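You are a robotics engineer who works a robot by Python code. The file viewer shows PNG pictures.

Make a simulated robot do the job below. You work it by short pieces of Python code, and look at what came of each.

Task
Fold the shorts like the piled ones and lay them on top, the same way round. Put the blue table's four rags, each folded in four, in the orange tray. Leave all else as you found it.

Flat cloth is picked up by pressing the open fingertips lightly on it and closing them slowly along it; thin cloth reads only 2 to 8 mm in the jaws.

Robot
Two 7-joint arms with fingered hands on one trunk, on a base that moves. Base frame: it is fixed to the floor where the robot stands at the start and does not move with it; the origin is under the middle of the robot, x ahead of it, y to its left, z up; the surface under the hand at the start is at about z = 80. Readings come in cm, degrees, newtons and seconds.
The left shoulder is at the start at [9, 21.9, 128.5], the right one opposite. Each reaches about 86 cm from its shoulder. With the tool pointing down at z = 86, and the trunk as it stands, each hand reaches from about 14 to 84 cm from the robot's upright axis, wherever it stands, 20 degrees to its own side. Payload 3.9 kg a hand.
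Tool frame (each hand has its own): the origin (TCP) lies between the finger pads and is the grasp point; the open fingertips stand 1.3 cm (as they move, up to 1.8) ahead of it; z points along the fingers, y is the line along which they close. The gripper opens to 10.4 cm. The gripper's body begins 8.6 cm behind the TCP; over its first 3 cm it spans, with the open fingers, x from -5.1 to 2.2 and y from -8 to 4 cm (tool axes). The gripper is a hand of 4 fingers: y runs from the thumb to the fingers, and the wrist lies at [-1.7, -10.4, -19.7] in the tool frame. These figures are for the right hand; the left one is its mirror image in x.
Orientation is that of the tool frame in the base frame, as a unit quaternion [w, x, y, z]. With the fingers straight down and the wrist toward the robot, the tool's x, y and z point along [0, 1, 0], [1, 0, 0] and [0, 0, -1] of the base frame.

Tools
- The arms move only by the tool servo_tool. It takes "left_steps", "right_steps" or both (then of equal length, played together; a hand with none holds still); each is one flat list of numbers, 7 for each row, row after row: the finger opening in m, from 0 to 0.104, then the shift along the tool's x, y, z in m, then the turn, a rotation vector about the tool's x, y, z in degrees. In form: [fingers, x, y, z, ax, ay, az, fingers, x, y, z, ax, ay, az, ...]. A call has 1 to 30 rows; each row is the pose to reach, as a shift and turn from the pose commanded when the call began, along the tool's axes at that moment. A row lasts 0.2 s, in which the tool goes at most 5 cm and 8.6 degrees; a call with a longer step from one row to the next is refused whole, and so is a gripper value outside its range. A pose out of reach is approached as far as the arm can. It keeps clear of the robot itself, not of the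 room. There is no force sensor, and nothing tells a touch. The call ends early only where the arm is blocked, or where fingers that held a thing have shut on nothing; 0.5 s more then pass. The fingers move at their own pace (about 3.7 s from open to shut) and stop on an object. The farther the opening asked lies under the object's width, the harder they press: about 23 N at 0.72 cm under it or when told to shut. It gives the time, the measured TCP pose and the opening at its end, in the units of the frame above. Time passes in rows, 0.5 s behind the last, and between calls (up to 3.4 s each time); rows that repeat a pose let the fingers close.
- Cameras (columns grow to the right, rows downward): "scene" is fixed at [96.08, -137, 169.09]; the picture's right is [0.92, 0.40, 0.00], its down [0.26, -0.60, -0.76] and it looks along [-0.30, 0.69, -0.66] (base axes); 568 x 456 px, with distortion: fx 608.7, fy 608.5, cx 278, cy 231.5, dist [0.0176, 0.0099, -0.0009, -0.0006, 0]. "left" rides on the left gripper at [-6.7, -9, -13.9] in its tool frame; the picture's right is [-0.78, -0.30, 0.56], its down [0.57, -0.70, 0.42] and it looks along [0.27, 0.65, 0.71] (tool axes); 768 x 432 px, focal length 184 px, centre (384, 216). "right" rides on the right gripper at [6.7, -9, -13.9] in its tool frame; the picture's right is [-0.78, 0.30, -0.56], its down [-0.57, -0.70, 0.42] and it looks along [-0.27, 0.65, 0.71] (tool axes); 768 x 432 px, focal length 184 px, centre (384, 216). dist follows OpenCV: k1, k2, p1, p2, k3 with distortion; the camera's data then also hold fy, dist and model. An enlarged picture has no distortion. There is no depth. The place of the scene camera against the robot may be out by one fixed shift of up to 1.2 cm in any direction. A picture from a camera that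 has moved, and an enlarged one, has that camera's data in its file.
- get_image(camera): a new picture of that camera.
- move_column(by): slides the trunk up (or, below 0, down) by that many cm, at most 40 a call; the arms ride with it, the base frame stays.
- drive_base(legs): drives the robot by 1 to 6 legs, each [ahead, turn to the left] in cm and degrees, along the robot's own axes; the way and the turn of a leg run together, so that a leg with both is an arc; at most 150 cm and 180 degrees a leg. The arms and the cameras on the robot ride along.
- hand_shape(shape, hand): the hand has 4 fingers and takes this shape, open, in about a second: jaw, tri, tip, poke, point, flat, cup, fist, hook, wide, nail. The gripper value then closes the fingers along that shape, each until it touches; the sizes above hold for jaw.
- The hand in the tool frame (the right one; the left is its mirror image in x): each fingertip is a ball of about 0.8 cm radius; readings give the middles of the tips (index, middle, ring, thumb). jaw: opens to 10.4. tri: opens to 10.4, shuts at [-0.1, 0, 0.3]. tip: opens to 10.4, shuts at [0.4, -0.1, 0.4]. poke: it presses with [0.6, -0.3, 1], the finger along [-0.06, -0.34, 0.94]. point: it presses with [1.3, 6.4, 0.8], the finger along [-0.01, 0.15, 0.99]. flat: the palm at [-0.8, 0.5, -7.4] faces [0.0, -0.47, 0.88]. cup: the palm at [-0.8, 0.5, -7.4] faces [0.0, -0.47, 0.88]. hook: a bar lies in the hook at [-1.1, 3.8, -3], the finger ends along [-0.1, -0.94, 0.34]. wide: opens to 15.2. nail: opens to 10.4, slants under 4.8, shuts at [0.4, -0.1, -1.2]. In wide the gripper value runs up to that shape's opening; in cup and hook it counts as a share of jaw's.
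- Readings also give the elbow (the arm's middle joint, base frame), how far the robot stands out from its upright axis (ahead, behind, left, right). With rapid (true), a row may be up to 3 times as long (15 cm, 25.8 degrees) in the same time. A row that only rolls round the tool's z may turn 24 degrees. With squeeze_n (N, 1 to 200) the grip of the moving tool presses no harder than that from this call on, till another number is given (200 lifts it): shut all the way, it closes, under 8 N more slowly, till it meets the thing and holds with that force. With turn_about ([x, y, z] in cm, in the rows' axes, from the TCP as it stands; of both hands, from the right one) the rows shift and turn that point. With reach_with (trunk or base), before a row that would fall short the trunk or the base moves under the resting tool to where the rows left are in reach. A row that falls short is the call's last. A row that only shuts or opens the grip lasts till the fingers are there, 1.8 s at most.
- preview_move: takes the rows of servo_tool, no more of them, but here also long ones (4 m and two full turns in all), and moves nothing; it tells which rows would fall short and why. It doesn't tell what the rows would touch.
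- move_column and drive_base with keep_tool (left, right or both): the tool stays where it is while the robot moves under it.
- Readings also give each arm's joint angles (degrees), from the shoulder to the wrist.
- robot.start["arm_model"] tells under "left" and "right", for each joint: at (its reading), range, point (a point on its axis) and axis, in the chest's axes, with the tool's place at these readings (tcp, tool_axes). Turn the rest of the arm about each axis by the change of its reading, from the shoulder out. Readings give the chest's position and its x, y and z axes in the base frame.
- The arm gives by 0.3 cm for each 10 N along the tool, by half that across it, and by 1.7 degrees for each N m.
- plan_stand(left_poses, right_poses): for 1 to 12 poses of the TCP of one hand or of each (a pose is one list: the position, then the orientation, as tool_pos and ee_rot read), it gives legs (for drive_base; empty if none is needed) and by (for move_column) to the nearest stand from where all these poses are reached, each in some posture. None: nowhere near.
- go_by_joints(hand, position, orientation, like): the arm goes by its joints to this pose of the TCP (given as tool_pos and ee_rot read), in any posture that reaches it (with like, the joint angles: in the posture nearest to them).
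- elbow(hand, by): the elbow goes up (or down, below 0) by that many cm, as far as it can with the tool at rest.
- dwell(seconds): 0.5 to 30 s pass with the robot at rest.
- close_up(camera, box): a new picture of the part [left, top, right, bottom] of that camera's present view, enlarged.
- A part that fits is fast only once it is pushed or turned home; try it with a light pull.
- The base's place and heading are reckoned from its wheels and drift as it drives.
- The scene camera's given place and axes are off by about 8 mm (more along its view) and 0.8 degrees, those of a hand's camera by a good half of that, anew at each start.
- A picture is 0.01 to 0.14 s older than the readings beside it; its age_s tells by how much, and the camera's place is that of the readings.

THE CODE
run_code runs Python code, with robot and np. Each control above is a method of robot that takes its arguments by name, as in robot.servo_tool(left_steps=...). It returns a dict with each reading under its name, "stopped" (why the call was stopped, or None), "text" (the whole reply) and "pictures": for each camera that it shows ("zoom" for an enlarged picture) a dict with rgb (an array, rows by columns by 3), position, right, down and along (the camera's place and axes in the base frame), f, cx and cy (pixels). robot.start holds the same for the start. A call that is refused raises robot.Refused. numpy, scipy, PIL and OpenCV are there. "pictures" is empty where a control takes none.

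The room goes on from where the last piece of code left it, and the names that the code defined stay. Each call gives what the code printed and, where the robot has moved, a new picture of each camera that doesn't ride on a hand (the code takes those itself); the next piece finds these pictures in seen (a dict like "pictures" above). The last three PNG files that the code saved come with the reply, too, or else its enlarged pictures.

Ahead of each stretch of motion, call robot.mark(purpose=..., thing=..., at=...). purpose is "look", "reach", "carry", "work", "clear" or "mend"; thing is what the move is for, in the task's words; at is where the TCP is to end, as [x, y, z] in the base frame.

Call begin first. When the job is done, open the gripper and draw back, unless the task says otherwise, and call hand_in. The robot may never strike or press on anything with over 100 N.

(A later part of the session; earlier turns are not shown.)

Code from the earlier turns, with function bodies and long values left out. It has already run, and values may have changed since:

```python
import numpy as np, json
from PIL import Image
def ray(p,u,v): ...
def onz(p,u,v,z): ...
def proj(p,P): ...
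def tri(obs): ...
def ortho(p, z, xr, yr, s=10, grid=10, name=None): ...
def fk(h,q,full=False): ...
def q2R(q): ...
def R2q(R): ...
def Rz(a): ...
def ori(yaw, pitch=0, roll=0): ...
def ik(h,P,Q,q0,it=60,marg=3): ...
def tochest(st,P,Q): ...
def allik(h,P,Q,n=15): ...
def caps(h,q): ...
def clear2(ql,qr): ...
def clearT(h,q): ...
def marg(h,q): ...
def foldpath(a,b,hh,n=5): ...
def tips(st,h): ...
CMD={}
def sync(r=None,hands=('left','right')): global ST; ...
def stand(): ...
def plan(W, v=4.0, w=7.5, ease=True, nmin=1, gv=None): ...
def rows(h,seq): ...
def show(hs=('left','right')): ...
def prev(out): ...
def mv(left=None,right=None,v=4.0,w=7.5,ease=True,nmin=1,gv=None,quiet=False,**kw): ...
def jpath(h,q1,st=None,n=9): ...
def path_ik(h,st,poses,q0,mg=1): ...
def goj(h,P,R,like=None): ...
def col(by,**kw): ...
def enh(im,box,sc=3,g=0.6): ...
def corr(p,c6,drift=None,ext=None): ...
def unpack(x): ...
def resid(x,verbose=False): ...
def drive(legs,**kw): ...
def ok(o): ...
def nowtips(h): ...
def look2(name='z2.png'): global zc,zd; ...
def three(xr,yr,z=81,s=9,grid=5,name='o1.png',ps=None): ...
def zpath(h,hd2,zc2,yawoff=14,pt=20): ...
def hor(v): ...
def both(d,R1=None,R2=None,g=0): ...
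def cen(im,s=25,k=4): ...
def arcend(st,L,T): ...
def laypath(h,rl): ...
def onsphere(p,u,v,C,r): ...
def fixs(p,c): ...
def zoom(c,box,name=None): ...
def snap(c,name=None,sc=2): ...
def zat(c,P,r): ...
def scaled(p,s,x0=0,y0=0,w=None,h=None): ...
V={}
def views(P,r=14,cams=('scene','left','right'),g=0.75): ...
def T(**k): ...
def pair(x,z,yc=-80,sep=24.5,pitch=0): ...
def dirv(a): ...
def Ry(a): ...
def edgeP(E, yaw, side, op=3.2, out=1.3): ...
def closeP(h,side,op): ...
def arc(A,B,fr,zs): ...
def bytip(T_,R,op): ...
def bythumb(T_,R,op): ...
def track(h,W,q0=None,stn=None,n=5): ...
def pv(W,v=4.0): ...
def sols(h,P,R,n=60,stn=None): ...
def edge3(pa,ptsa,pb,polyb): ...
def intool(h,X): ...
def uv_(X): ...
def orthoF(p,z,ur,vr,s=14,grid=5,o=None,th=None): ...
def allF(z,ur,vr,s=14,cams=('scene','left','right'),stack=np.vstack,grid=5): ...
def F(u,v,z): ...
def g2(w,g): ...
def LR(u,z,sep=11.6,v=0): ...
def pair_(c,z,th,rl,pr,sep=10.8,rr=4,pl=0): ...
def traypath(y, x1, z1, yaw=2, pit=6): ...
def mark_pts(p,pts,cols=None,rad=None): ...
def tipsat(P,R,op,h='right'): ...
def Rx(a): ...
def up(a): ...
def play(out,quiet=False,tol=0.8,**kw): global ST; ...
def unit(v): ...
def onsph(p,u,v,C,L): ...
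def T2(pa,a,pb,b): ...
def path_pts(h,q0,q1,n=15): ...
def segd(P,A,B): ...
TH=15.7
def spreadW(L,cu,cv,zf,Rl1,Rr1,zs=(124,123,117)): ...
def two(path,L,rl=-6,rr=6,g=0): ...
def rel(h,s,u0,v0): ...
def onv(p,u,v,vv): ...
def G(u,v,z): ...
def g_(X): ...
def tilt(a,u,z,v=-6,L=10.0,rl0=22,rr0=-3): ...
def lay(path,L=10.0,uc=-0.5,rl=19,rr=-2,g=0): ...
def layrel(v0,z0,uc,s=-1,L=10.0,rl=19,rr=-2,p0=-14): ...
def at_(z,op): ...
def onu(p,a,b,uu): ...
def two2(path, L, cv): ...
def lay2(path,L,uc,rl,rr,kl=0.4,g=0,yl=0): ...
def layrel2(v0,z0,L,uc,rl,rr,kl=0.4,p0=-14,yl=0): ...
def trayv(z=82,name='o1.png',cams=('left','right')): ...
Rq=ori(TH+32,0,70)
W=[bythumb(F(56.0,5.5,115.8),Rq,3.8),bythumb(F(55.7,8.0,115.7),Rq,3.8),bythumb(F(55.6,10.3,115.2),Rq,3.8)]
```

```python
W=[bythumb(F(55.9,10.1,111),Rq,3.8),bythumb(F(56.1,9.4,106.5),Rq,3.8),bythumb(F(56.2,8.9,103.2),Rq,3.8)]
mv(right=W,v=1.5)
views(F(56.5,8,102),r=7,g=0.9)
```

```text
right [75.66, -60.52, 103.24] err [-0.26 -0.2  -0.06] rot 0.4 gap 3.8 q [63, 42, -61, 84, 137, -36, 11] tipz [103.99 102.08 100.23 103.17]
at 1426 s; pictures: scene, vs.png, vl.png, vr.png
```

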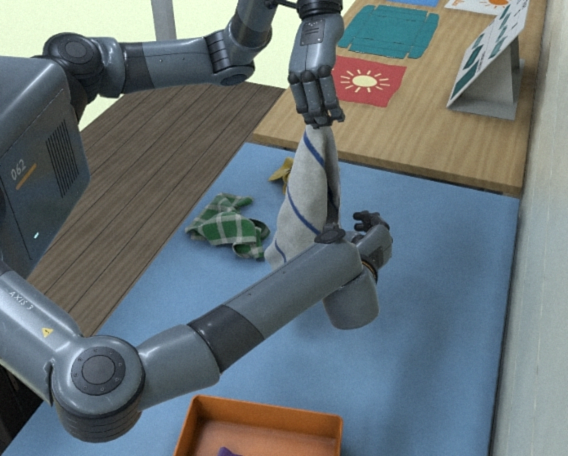

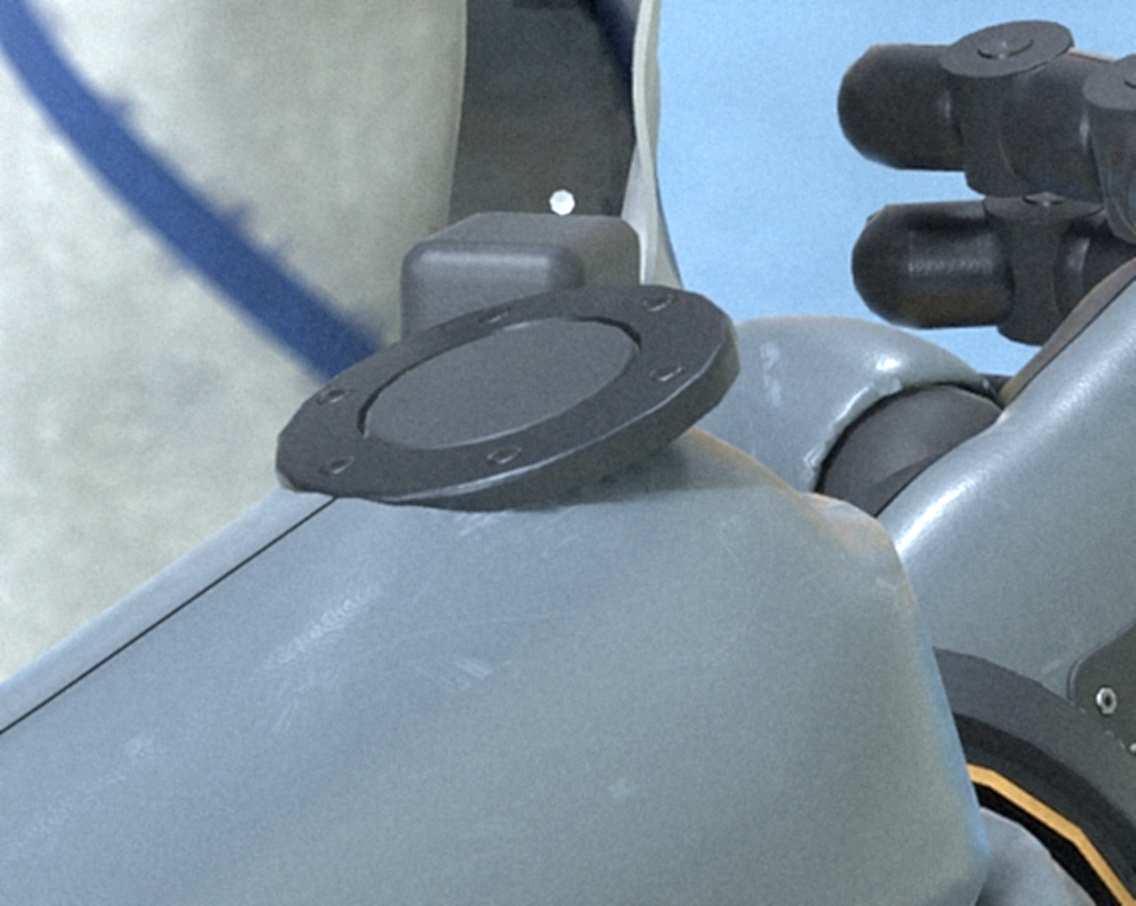

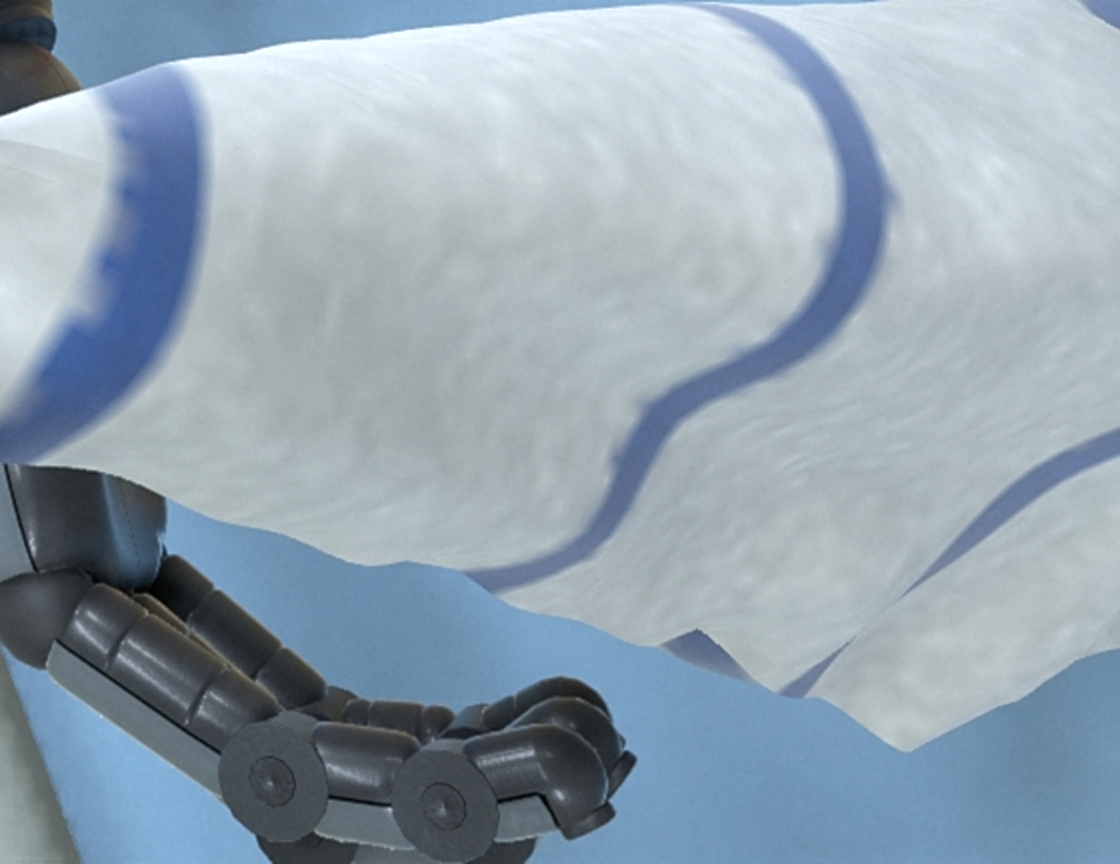

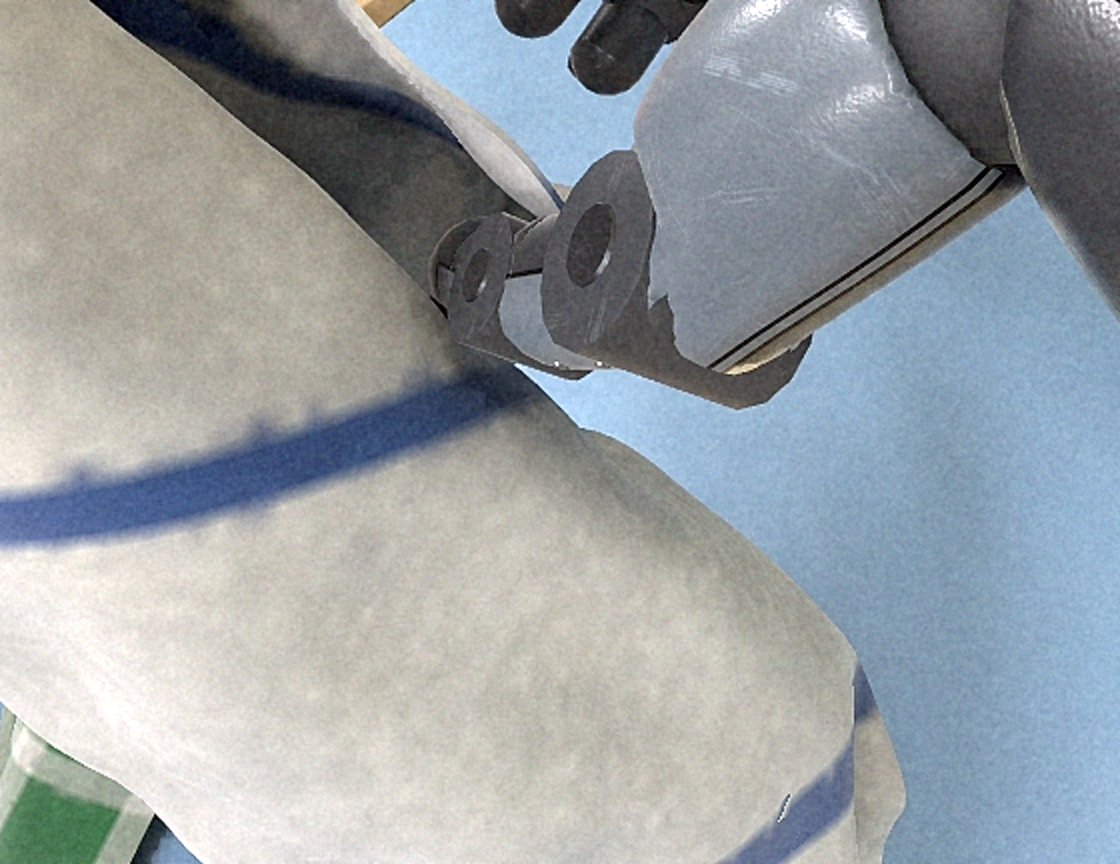

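```python
def ony(h,p,a,b,yy):
    o_,d_=ray(p,a,b); P,R,_=CMD[h]; o2=(o_-P)@R; d2=d_@R; t=(yy-o2[1])/d2[1]; return (o2+d2*t).round(1)
for px in [(560,205),(530,165),(470,108),(420,72),(360,5)]:
    print(px,[ony('right',V['r'],*px,yy) for yy in (-2.6,-2.0,-1.4)])
for X,e in edge3(V['r'],[(556,198),(530,165),(470,108),(420,72),(360,5)],V['s'],[(670,280),(655,200),(643,140),(640,80),(645,0)]): print(uv_(X),intool('right',X).round(1),round(e,2))
zc=zoom('right',[325,205,415,285]); a_=zc['rgb'].astype(float); Image.fromarray((255*(a_/255)**0.7).astype(np.uint8)).save('z1.png')
```

```text
(560, 205) [array([ 0.4, -2.6, -2.4]), array([-0.1, -2. , -1.4]), array([-0.7, -1.4, -0.4])]
(530, 165) [array([ 1.3, -2.6, -2.9]), array([ 0.8, -2. , -1.9]), array([ 0.4, -1.4, -0.9])]
(470, 108) [array([ 2.6, -2.6, -3.2]), array([ 2.2, -2. , -2.2]), array([ 1.9, -1.4, -1.3])]
(420, 72) [array([ 3.4, -2.6, -3.2]), array([ 3.1, -2. , -2.3]), array([ 2.9, -1.4, -1.3])]
(360, 5) [array([ 4.6, -2.6, -3.7]), array([ 4.4, -2. , -2.8]), array([ 4.3, -1.4, -1.9])]
[ 57.5   5.4 106.4] [ 1.7 -3.5 -4.2] 0.26
[ 57.6   6.3 105.9] [ 1.6 -2.9 -3.4] 0.0
[ 57.3   4.9 108.2] [ 3.3 -3.9 -5.2] 0.0
[ 57.2   4.6 109.1] [ 4.1 -4.1 -5.6] 0.0
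[ 57.1   3.6 110.5] [ 5.2 -4.7 -6.9] 0.0
at 1426 s; pictures: z1.png
```

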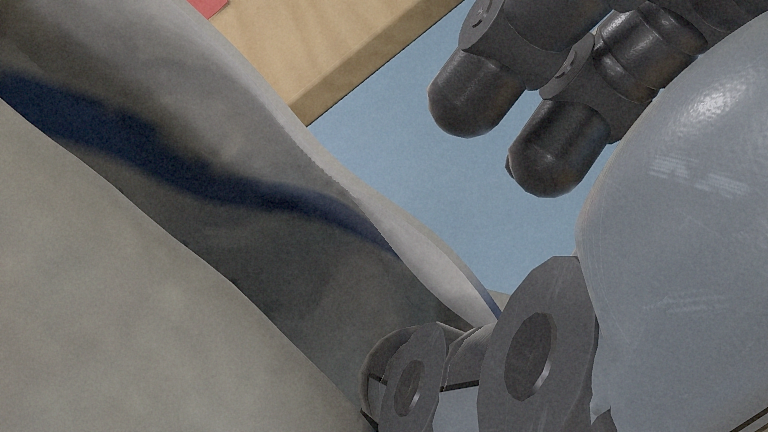

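```python
P,R,_=CMD['right']; P1=P+up(-1.8)+R@np.array([0,0.1,-0.55])
mv(right=[(P1,R,3.8),(P1+R@np.array([0,-1.5,0.1]),R,0),(None,None,0)],gv=0.55,v=1.0); show()
print(np.linalg.norm(CMD['left'][0]-CMD['right'][0]))
views(CMD['right'][0],r=6,g=0.9,cams=('scene','right'))
```

```text
right [75.05, -61.8, 101.57] err [-0.24 -0.16 -0.09] rot 0.4 gap 0.0 q [60, 44, -60, 86, 137, -36, 9] tipz [102.09 100.31  98.81 101.5 ]
left [70.73, -62.0, 123.85] err [ 0.21 -0.07 -0.15] rot 0.3 gap 0.56 q [64, 50, -15, 108, 101, -97, -37] tipz [123.3  123.99 124.75 123.86]
right [75.05, -61.8, 101.57] err [-0.24 -0.16 -0.09] rot 0.4 gap 0.0 q [60, 44, -60, 86, 137, -36, 9] tipz [102.09 100.31  98.81 101.5 ]
22.84979900480397
at 1429 s; pictures: scene, vs.png, vr.png
```

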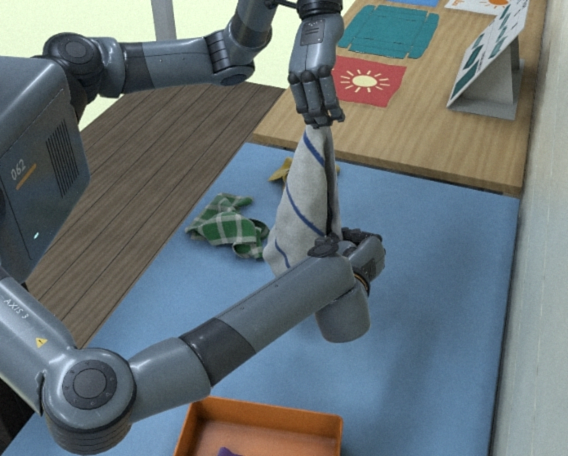

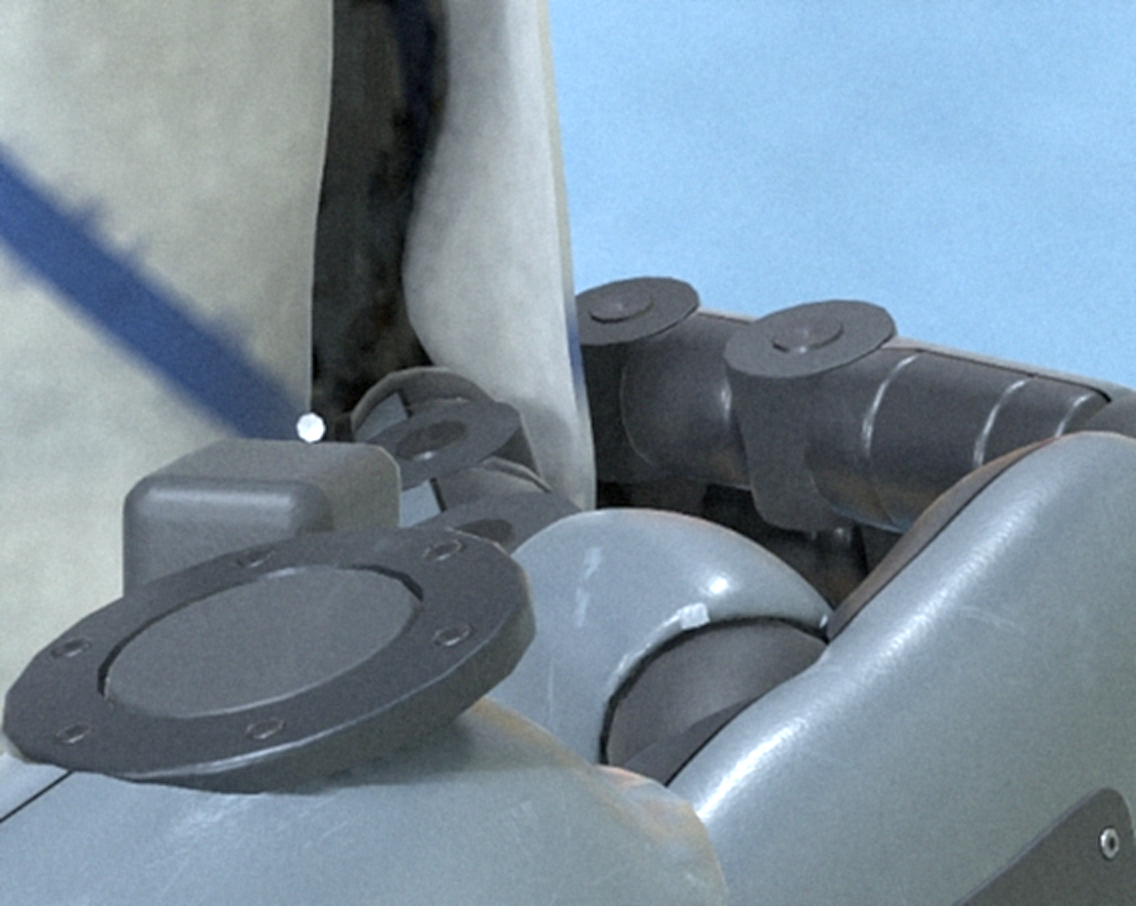

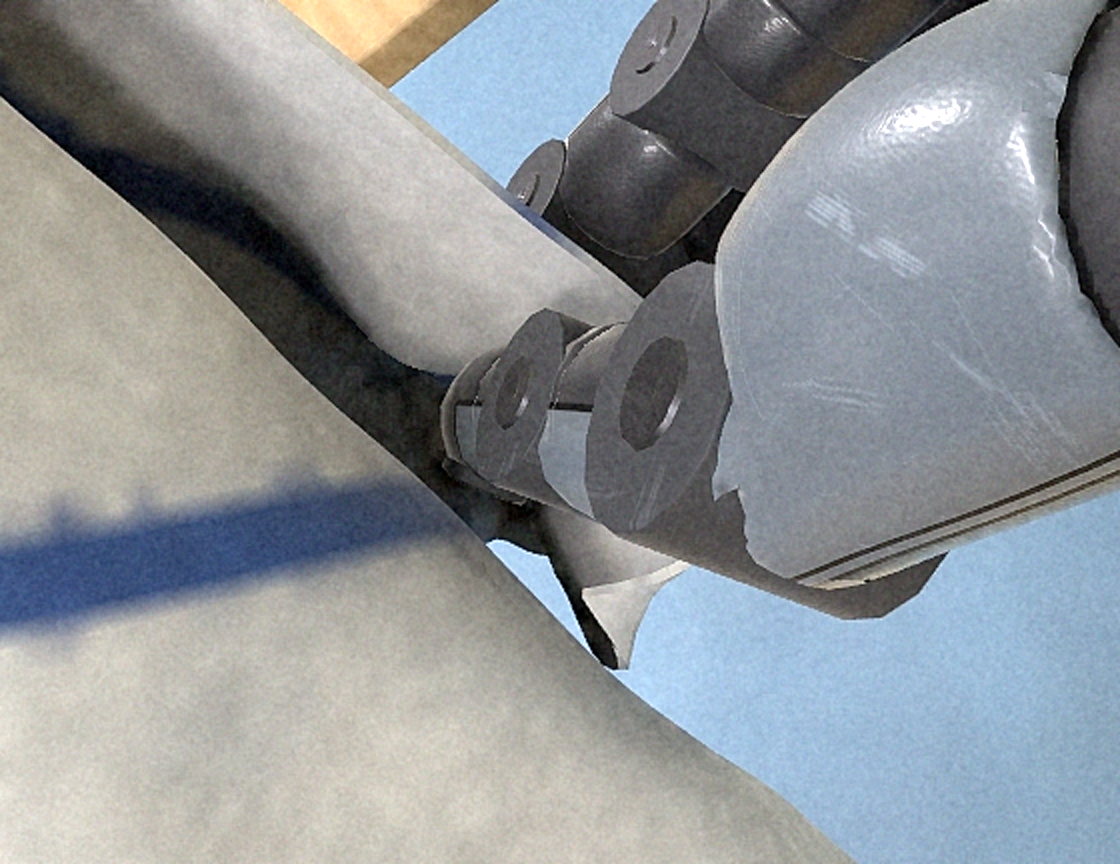

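```python
print(uv_(CMD['right'][0]))
WL=[(F(56,15,124),ori(TH-103,3,12),0),(F(59,18,122.5),ori(TH-106,7,6),0),(F(61.5,20,118),ori(TH-110,11,2),0),(F(63.5,20.6,113.5),ori(TH-112,14,0),0)]
WR=[(F(60,1.8,106),ori(TH+25,0,52),0),(F(62,-1,110),ori(TH+16,0,35),0),(F(63,-2.2,112),ori(TH+7,0,18),0),(F(63.5,-2.6,113.5),ori(TH,0,6),0)]
def two3(path,L,cv):
    return [(F(u,cv+L/2,z),ori(TH+yl,pl,rl),0) for u,z,pr,yr,rl,pl,yl in path],[(F(u,cv-L/2,z),ori(TH+yr,pr,6),0) for u,z,pr,yr,rl,pl,yl in path]
leg1=[(62,109.5,0,0,4,15,-110),(55.5,105,-3,3,8,15,-105),(48.5,99,-10,8,12,15,-100),(42,92.5,-19,16,12,15,-98)]
leg2=[(46.5,92.3,-17,11,8,15,-104),(53,89.6,-17,6,2,14,-112),(57,86,-19,2,0,12,-118),(59,82.7,-20,0,-3,10,-122)]
a,b=two3(leg1+leg2,23.3,9)
track('left',WL+a); track('right',WR+b)
print([round(float(np.linalg.norm(l[0]-r[0])),1) for l,r in zip(WL,WR)])
```

```text
[ 57.7   9.  101.7]
left [ 72. -56. 124.] [ 74  63 -31  92 121 -92 -51] 0.0
left [ 74. -53. 122.] [ 79  60 -38  75 126 -99 -61] 0.0
left [ 76. -50. 118.] [  81   53  -42   57  127 -106  -73] 0.0
left [ 78. -49. 114.] [  83   44  -44   40  124 -111  -83] 0.0
left [ 76. -49. 110.] [  70   52  -39   60  125 -101  -80] 0.0
left [ 70. -51. 105.] [ 45  64 -25  92 124 -86 -72] 0.0
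left [ 63. -53.  99.] [ 17  66  -9 115 116 -75 -70] 0.0
left [ 57. -55.  92.] [ -3  63  -2 126 109 -70 -73] 0.0
left [ 61. -53.  92.] [ 14  60 -13 111 111 -80 -76] 0.0
left [ 68. -52.  90.] [ 38  52 -32  84 114 -90 -86] 0.0
left [ 71. -51.  86.] [ 52  43 -44  60 113 -95 -98] 0.0
left [ 73. -50.  83.] [  63   27  -48   27  105 -102 -114] 0.0
right [ 79. -68. 106.] [ 55  52 -47 101  98 -43  38] 0.0
right [ 82. -70. 110.] [ 63  56 -50 107  78 -52  58] 0.0
right [ 83. -71. 112.] [ 75  56 -59 108  66 -66  70] 0.0
right [ 84. -71. 114.] [ 88  53 -70 105  66 -76  76] 0.0
right [ 83. -72. 110.] [ 88  55 -76 110  63 -72  81] 0.0
right [ 76. -73. 105.] [ 83  60 -78 123  60 -71  87] 0.0
right [ 70. -75.  99.] [ 76  62 -79 131  58 -71  87] 0.0
right [ 63. -77.  92.] [ 68  60 -81 134  57 -71  81] 0.0
right [ 68. -76.  92.] [ 66  57 -78 127  56 -71  81] 0.0
right [ 74. -74.  90.] [ 66  50 -78 113  56 -69  78] 0.0
right [ 78. -73.  86.] [ 64  43 -78  99  57 -67  76] 0.0
right [ 80. -72.  83.] [ 62  38 -77  90  56 -65  73] 0.0
[22.7, 22.9, 23.0, 23.2]
at 1429 s; pictures: none, as the robot has not moved
```

```python
WL=[(F(56,15,124),ori(TH-100,2,15),0),(F(59,18,122.5),ori(TH-100,4,12),0),(F(61.5,20,118),ori(TH-100,6,9),0),(F(63.5,20.6,113.5),ori(TH-100,8,7),0)]
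leg1=[(62,109.5,0,0,7,10,-100),(55.5,105,-3,3,9,12,-100),(48.5,99,-10,8,12,14,-100),(42,92.5,-19,16,12,14,-98)]
leg2=[(46.5,92.3,-17,11,8,14,-102),(53,89.6,-17,6,4,12,-107),(57,86,-19,2,2,9,-111),(59,82.7,-20,0,1,6,-114)]
a,b=two3(leg1+leg2,23.3,9)
track('left',WL+a); r=pv({'left':WL,'right':WR})
```

```text
left [ 72. -56. 124.] [ 72  65 -29  97 118 -89 -49] 0.0
left [ 74. -53. 122.] [ 75  64 -34  86 121 -91 -56] 0.0
left [ 76. -50. 118.] [ 73  61 -37  78 120 -92 -63] 0.0
left [ 78. -49. 114.] [ 71  57 -38  70 119 -93 -68] 0.0
left [ 76. -49. 110.] [ 62  58 -34  77 119 -89 -69] 0.0
left [ 70. -51. 105.] [ 42  65 -23  98 119 -82 -67] 0.0
left [ 63. -53.  99.] [ 17  66  -9 115 115 -75 -69] 0.0
left [ 57. -55.  92.] [ -3  64  -3 126 108 -69 -72] 0.0
left [ 61. -53.  92.] [ 13  60 -13 112 110 -78 -74] 0.0
left [ 68. -52.  90.] [ 33  54 -28  90 110 -85 -81] 0.0
left [ 71. -51.  86.] [ 45  47 -39  71 109 -88 -90] 0.0
left [ 73. -50.  83.] [ 52  40 -46  57 106 -89 -98] 0.0
every row is in reach
left fingertips at the last pose, as now bent (base frame): [[77.3, -50.1, 113.2], [79.1, -49.7, 113.5], [80.9, -49.1, 113.8], [77.9, -48.5, 113.2]]
right fingertips at the last pose, as now bent (base frame): [[83.9, -70.6, 113.1], [84.3, -72.3, 112.8], [84.6, -74.1, 113.1], [82.9, -71.5, 113.1]]
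at 1429 s; pictures: scene
```

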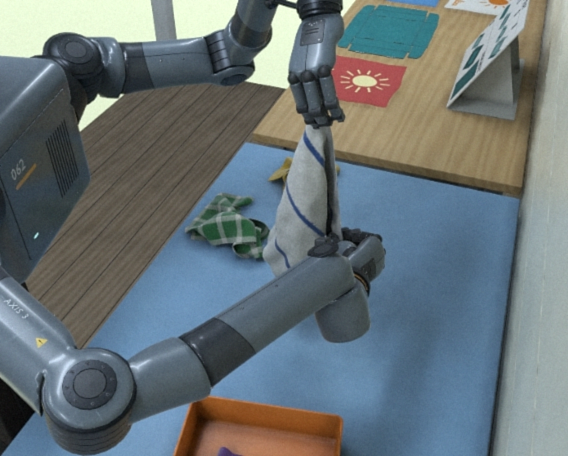

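```python
robot.mark(purpose='work',thing='white rag: spread it by two corners',at=WR[-1][0].tolist())
mv(left=WL,right=WR,v=3.5)
views(F(63,9,100),r=22,g=0.9)
```

```text
left [77.95, -49.09, 113.41] err [ 0.19 -0.2  -0.09] rot 0.3 gap 0.56 q [64, 47, -20, 71, 104, -101, -64] tipz [113.12 113.49 113.81 113.33]
right [83.85, -71.36, 113.42] err [-0.18 -0.14 -0.08] rot 0.5 gap 0.0 q [117, 56, -104, 107, 81, -54, 82] tipz [113.11 112.89 113.13 113.13]
at 1434 s; pictures: scene, vs.png, vl.png, vr.png
```

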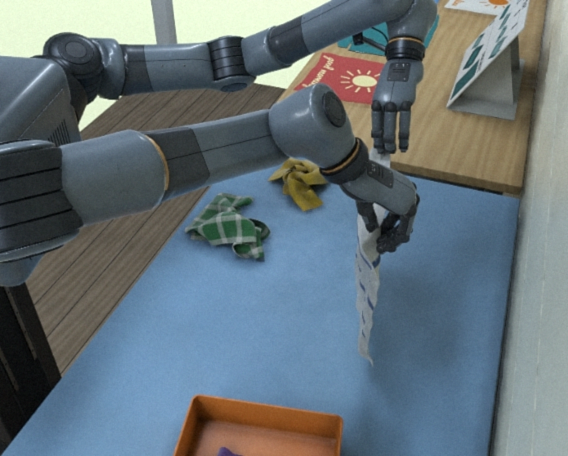

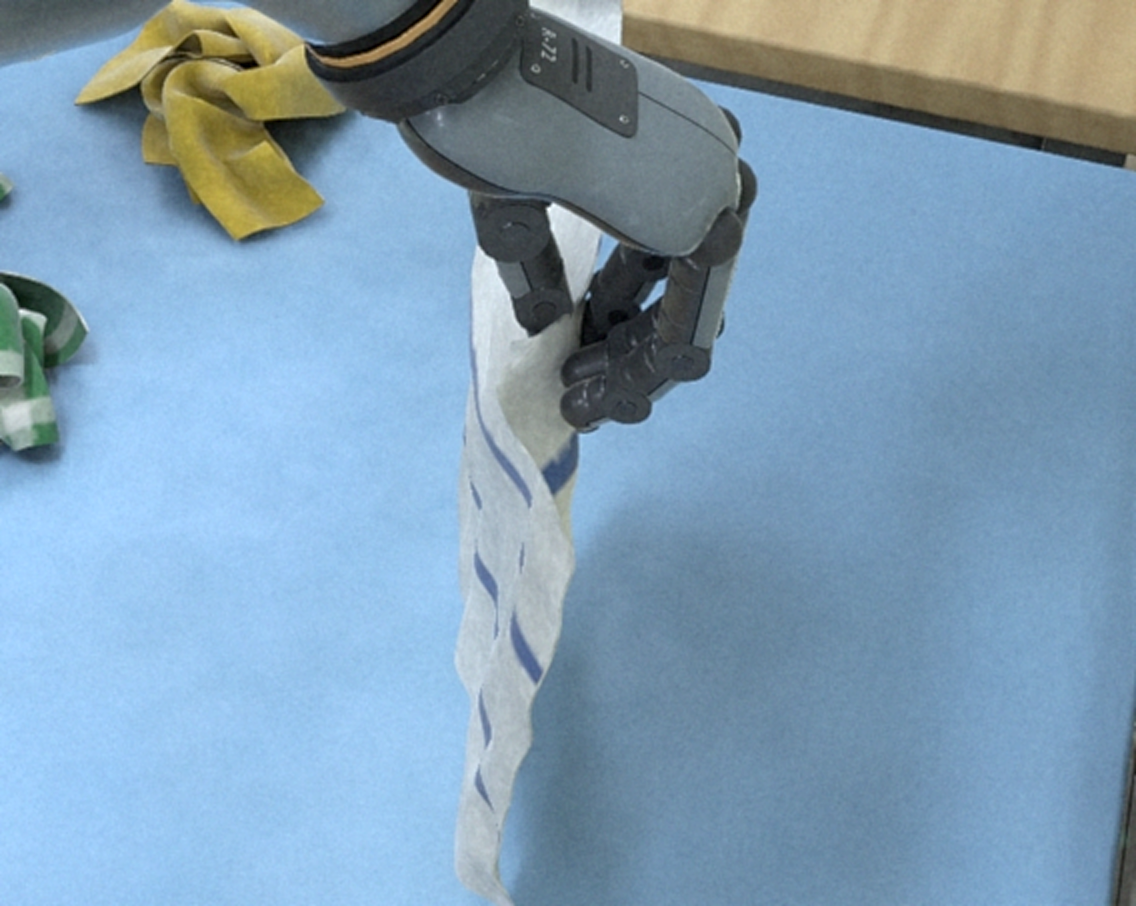

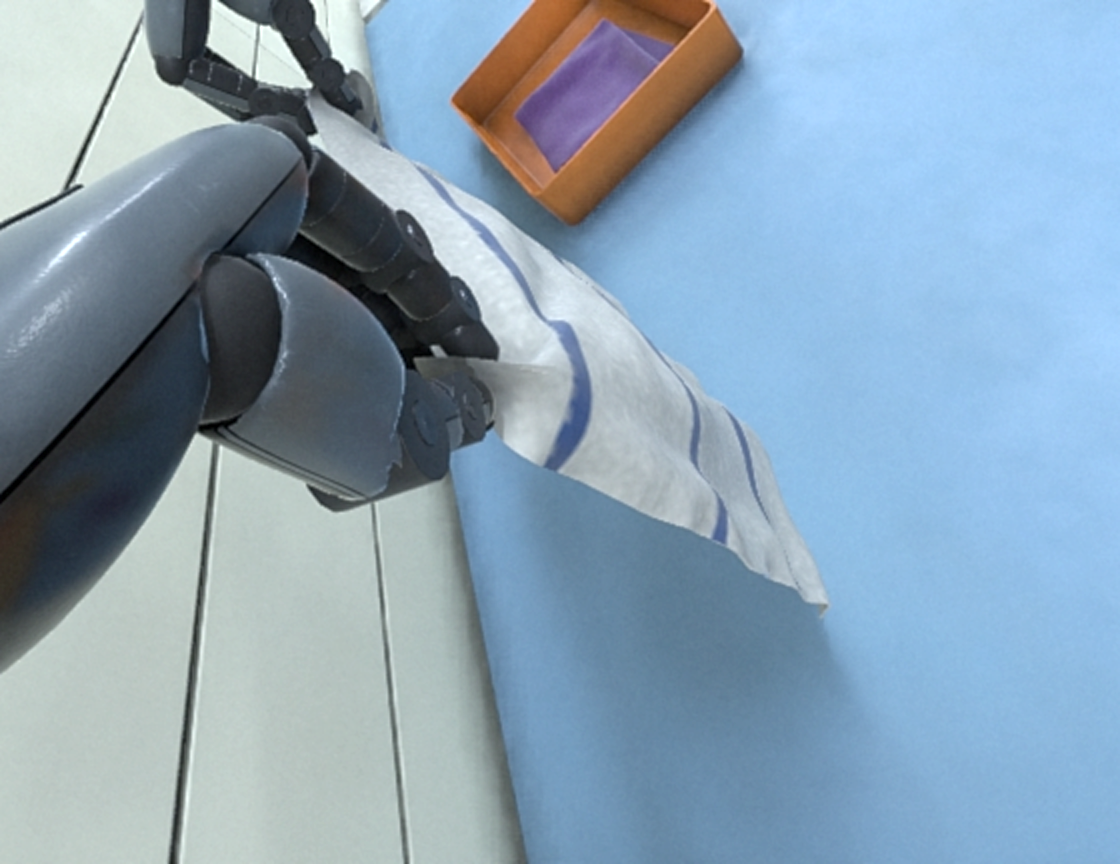

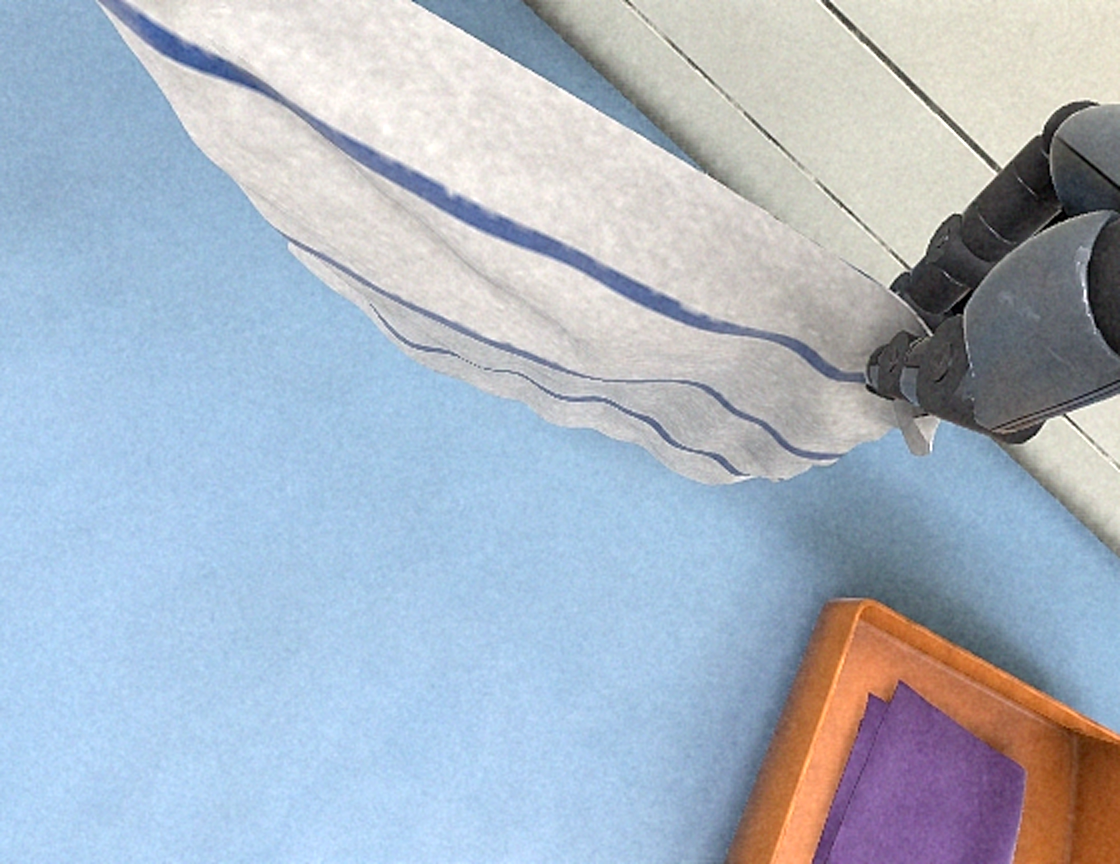

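```python
print([uv_(onz(V['l'],826,610,z)) for z in (83,84,85,86)])
print([uv_(onz(V['r'],778,481,z)) for z in (83,85,87)])
views(F(63.5,-6,85),r=7,g=0.9,cams=('scene','right'))
```

```text
[array([65. , 22.4, 83. ]), array([64.8, 22.7, 84. ]), array([64.6, 22.9, 85. ]), array([64.4, 23.1, 86. ])]
[array([66.1, -7.1, 83. ]), array([65.6, -6.6, 85. ]), array([65.1, -6.2, 87. ])]
at 1434 s; pictures: vs.png, vr.png
```

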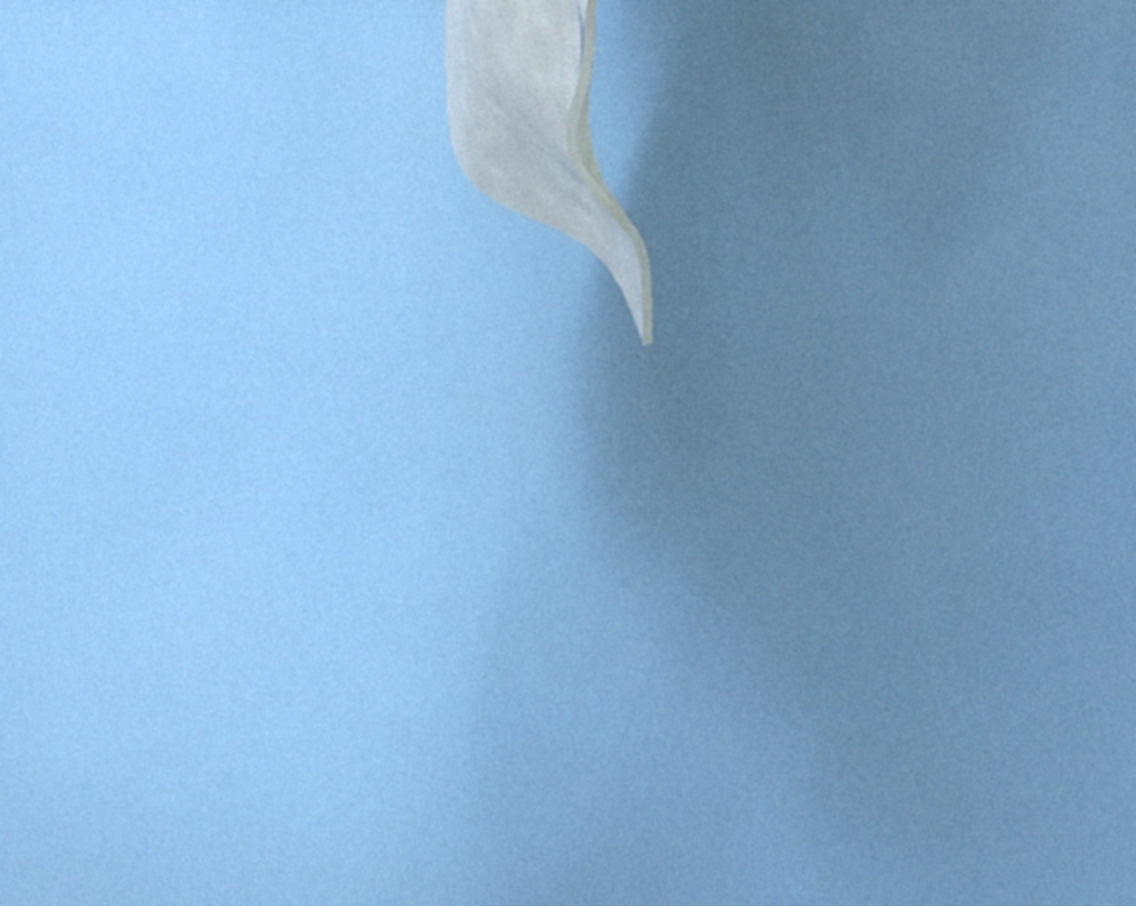

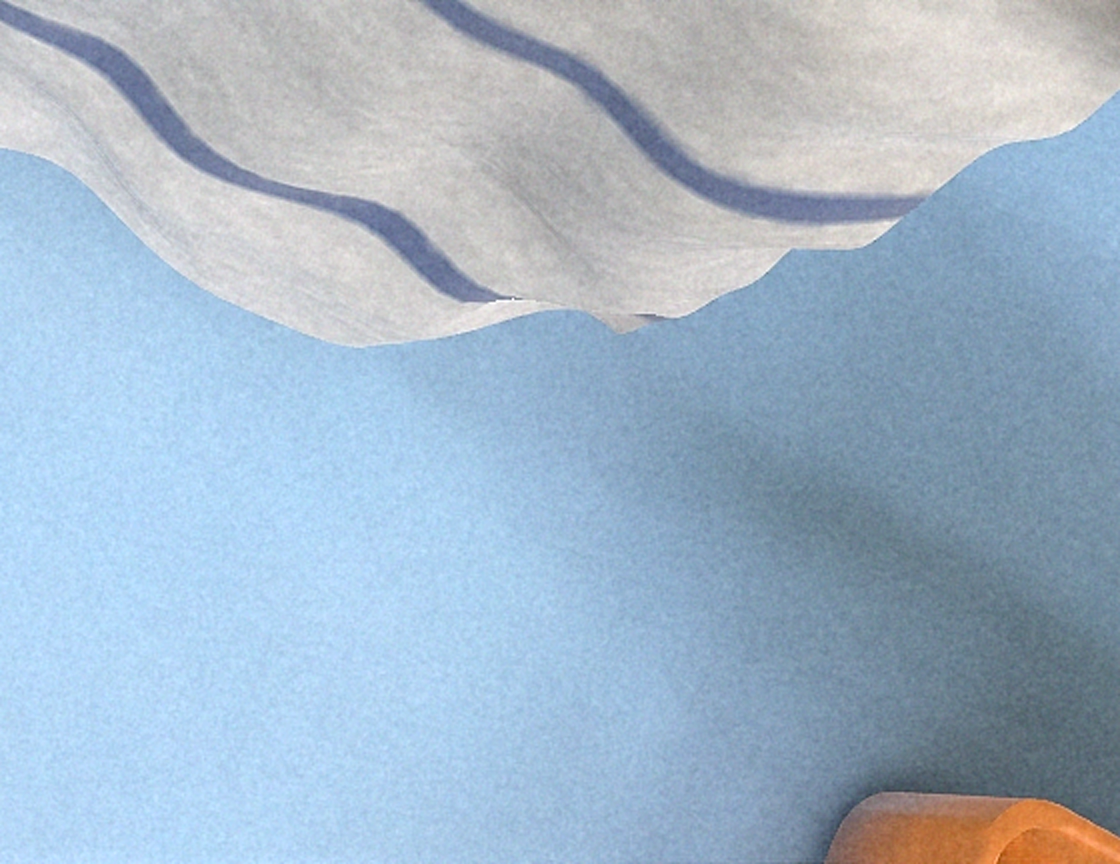

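```python
print(uv_(T(s=(648,344),r=(622,334))))
leg1=[(62.6,111.0,0,0,7,9,-100),(58,108.0,-2,2,8,11,-100),(53,104,-6,5,10,13,-100),(47,98.4,-12,10,12,14,-100),(41.8,92.7,-19,16,12,14,-98)]
a,b=two3(leg1,23.3,9)
r=pv({'left':a,'right':b})
if 'every row is in reach' in r['text']:
    robot.mark(purpose='work',thing='white rag: lay its lower half on the table',at=b[-1][0].tolist())
    mv(left=a,right=b,v=3.0)
    allF(80.4,(38,70),(-12,30),s=16)
```

```text
[ 85.8 -74.3  87.1] [0.03 0.03]
[64.3 -6.  87.1]
every row is in reach
left fingertips at the last pose, as now bent (base frame): [[56.4, -55.9, 92.4], [58.2, -55.4, 92.9], [60.0, -54.7, 93.3], [57.0, -54.3, 92.4]]
right fingertips at the last pose, as now bent (base frame): [[62.7, -76.7, 92.2], [63.5, -78.4, 92.1], [64.4, -79.9, 92.3], [62.2, -77.8, 92.6]]
left [56.98, -54.8, 92.59] err [ 0.13 -0.09 -0.11] rot 0.3 gap 0.56 q [-4, 58, 0, 127, 104, -74, -70] tipz [92.36 92.71 93.3  92.47]
right [63.05, -77.35, 92.67] err [-0.11 -0.21 -0.03] rot 0.5 gap 0.0 q [104, 59, -115, 136, 62, -48, 94] tipz [92.28 92.15 92.39 92.66]
at 1437 s; pictures: scene, o1.png
```

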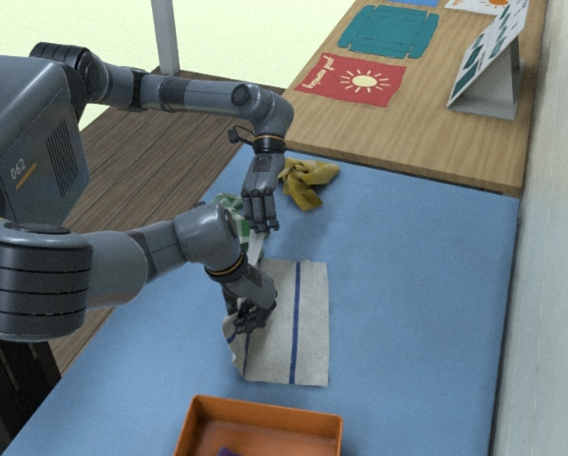

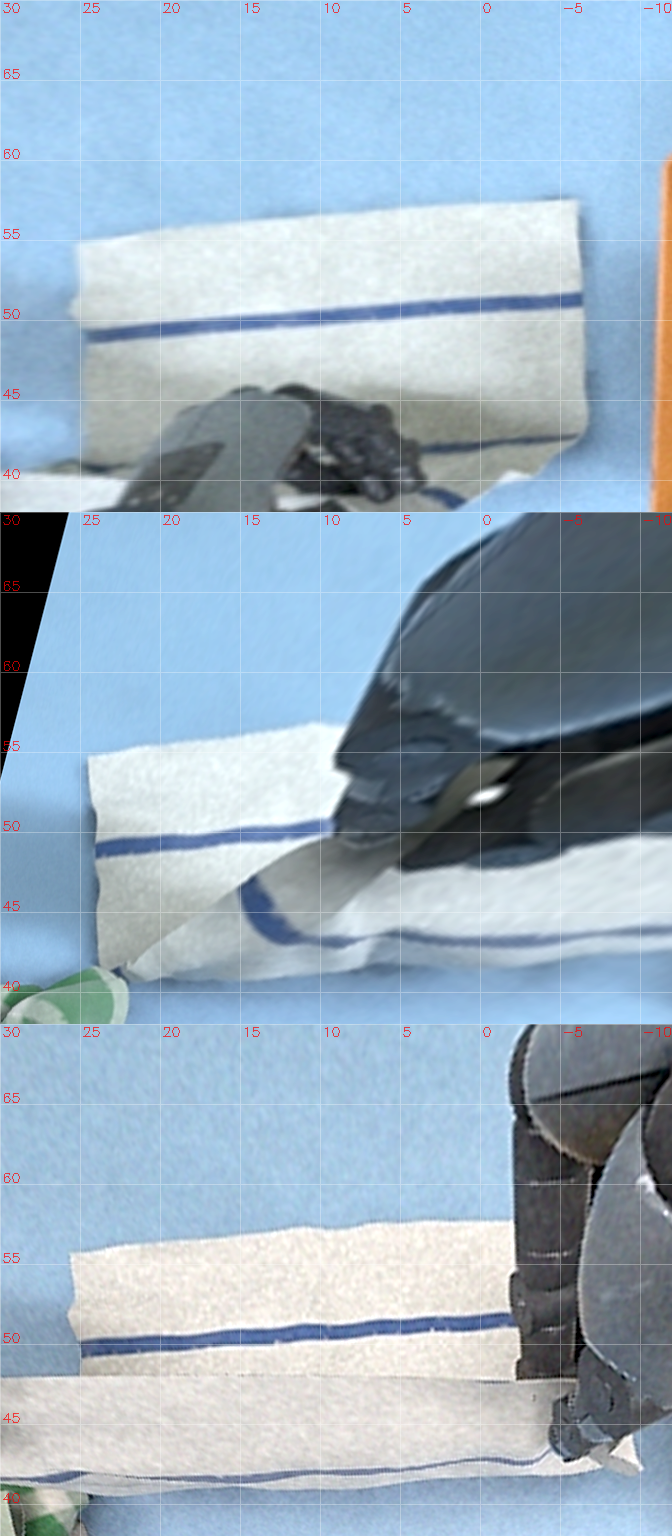

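```python
a=[(F(44,20.6,91.7),ori(TH-102,14,9),0),(F(47.4,20.7,89.5),ori(TH-108,13,5),0),(F(51.4,20.7,85.7),ori(TH-115,12,2),0),(F(53.4,20.75,82.8),ori(TH-120,11,0),0)]
b=[(F(45,-2.6,91.8),ori(TH+13,-19,6),0),(F(49.2,-2.5,89.5),ori(TH+10,-19,6),0),(F(53.3,-2.5,85.7),ori(TH+7,-20,6),0),(F(55.5,-2.45,82.8),ori(TH+5,-20,6),0)]
r=pv({'left':a,'right':b})
if 'every row is in reach' in r['text']:
    robot.mark(purpose='work',thing='white rag: first fold',at=b[-1][0].tolist())
    mv(left=a,right=b,v=2.5)
    allF(80.6,(36,64),(-11,29),s=18); look2()
```

```text
every row is in reach
left fingertips at the last pose, as now bent (base frame): [[67.1, -52.3, 82.6], [68.9, -52.7, 82.6], [70.9, -52.7, 82.8], [68.2, -51.0, 82.5]]
right fingertips at the last pose, as now bent (base frame): [[76.0, -72.7, 82.3], [76.4, -74.4, 82.2], [77.0, -76.2, 82.4], [75.2, -73.6, 82.7]]
left [68.11, -51.6, 82.69] err [ 0.12 -0.13 -0.11] rot 0.2 gap 0.52 q [39, 39, -30, 70, 99, -99, -96] tipz [82.5  82.58 82.76 82.57]
right [76.04, -73.35, 82.76] err [-0.25 -0.11 -0.04] rot 0.7 gap 0.0 q [92, 40, -115, 100, 69, -40, 88] tipz [82.37 82.23 82.47 82.76]
at 1439 s; pictures: scene, o1.png, z2.png
```

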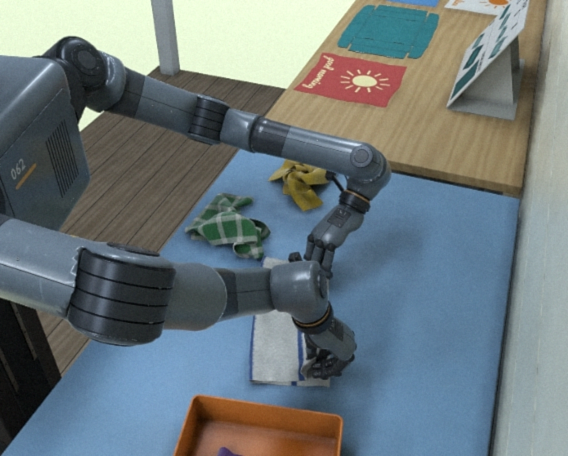

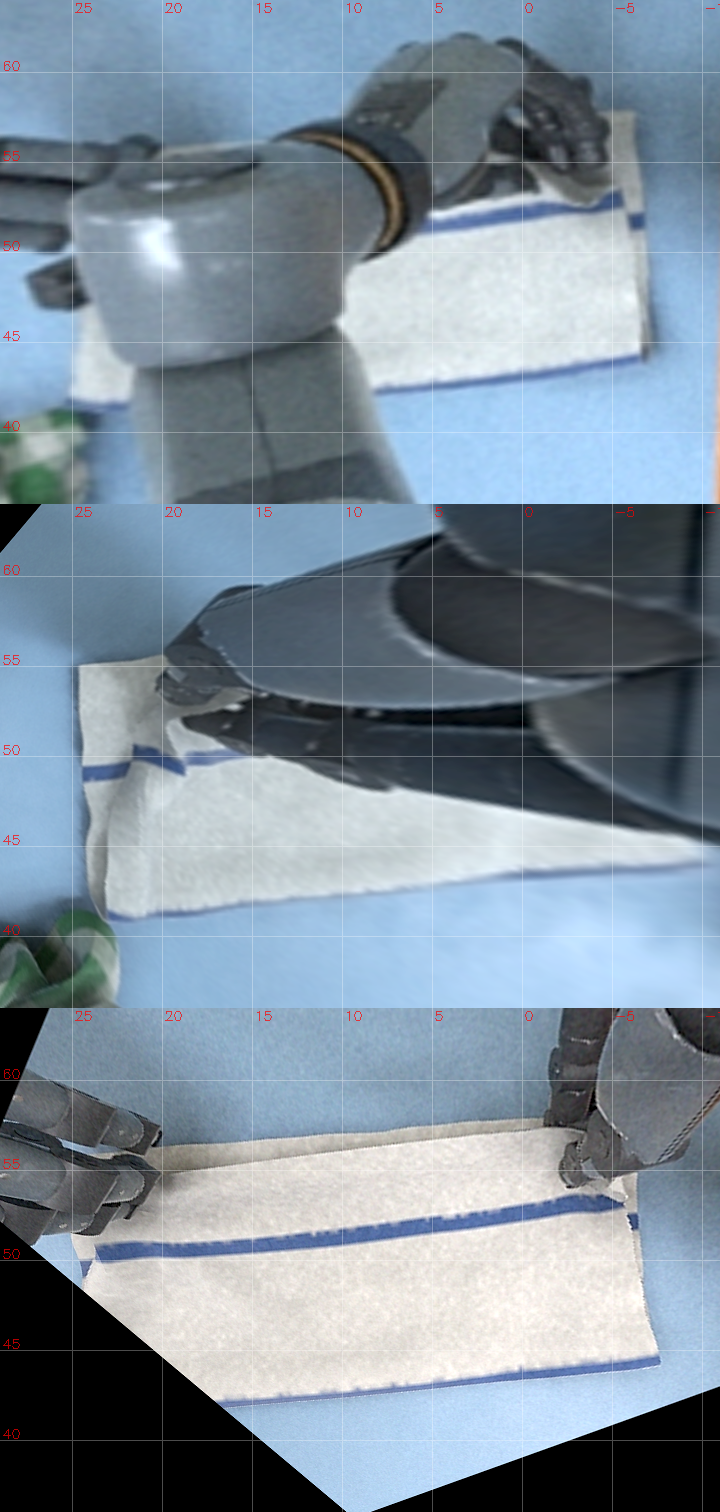

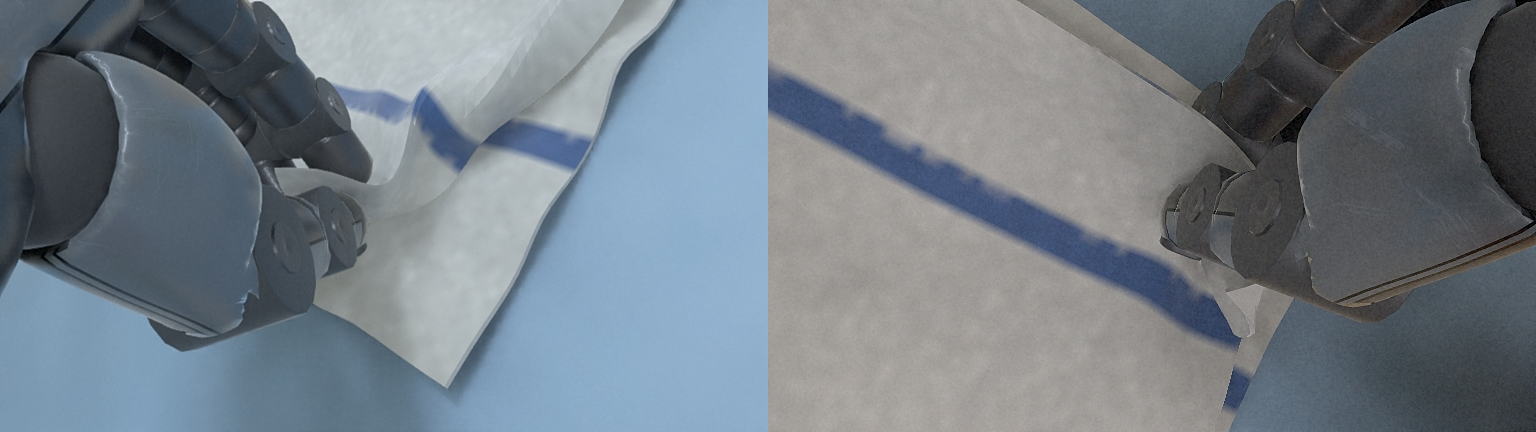

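```python
eu=dirv(TH+4.8); ev=dirv(TH+94.8)
Pl,Rl,_=CMD['left']; Pr,Rr,_=CMD['right']; yl=hor(Rl[:,1])
Rl2=ori(TH-120,4,0)
P1=Pl+0.3*yl; P1[2]=81.45
WL=[(P1,Rl2,0),(P1-1.0*yl,Rl2,2.4),(P1-2.2*yl,Rl2,4.8),(P1-4.0*yl+up(0.7),Rl2,4.0),(P1-6.0*yl+up(0.9),Rl2,3.0)]
WR=[(Pr+up(-0.1),Rr,0),(Pr+0.4*eu+up(-0.1),Rr,1.9),(Pr+2.0*eu-0.9*ev+up(-0.25),Rr,2.4),(Pr+3.4*eu-2.2*ev+up(-0.2),Rr,2.4),(Pr+4.8*eu-3.4*ev+up(0.3),Rr,2.4)]
robot.mark(purpose='work',thing='white rag: smooth its corners flat',at=WR[-1][0].tolist())
mv(left=WL[:3],right=WR[:3],v=1.2,gv=0.45)
look2()
```

```text
left [68.62, -49.65, 81.55] err [ 0.16 -0.02  0.1 ] rot 0.4 gap 5.0 q [39, 40, -32, 71, 93, -97, -96] tipz [81.31 81.29 81.75 81.09]
right [78.27, -73.62, 82.48] err [-0.21 -0.24 -0.07] rot 0.6 gap 2.44 q [90, 40, -115, 96, 73, -39, 83] tipz [81.51 81.35 81.5  82.91]
at 1443 s; pictures: scene, z2.png
```

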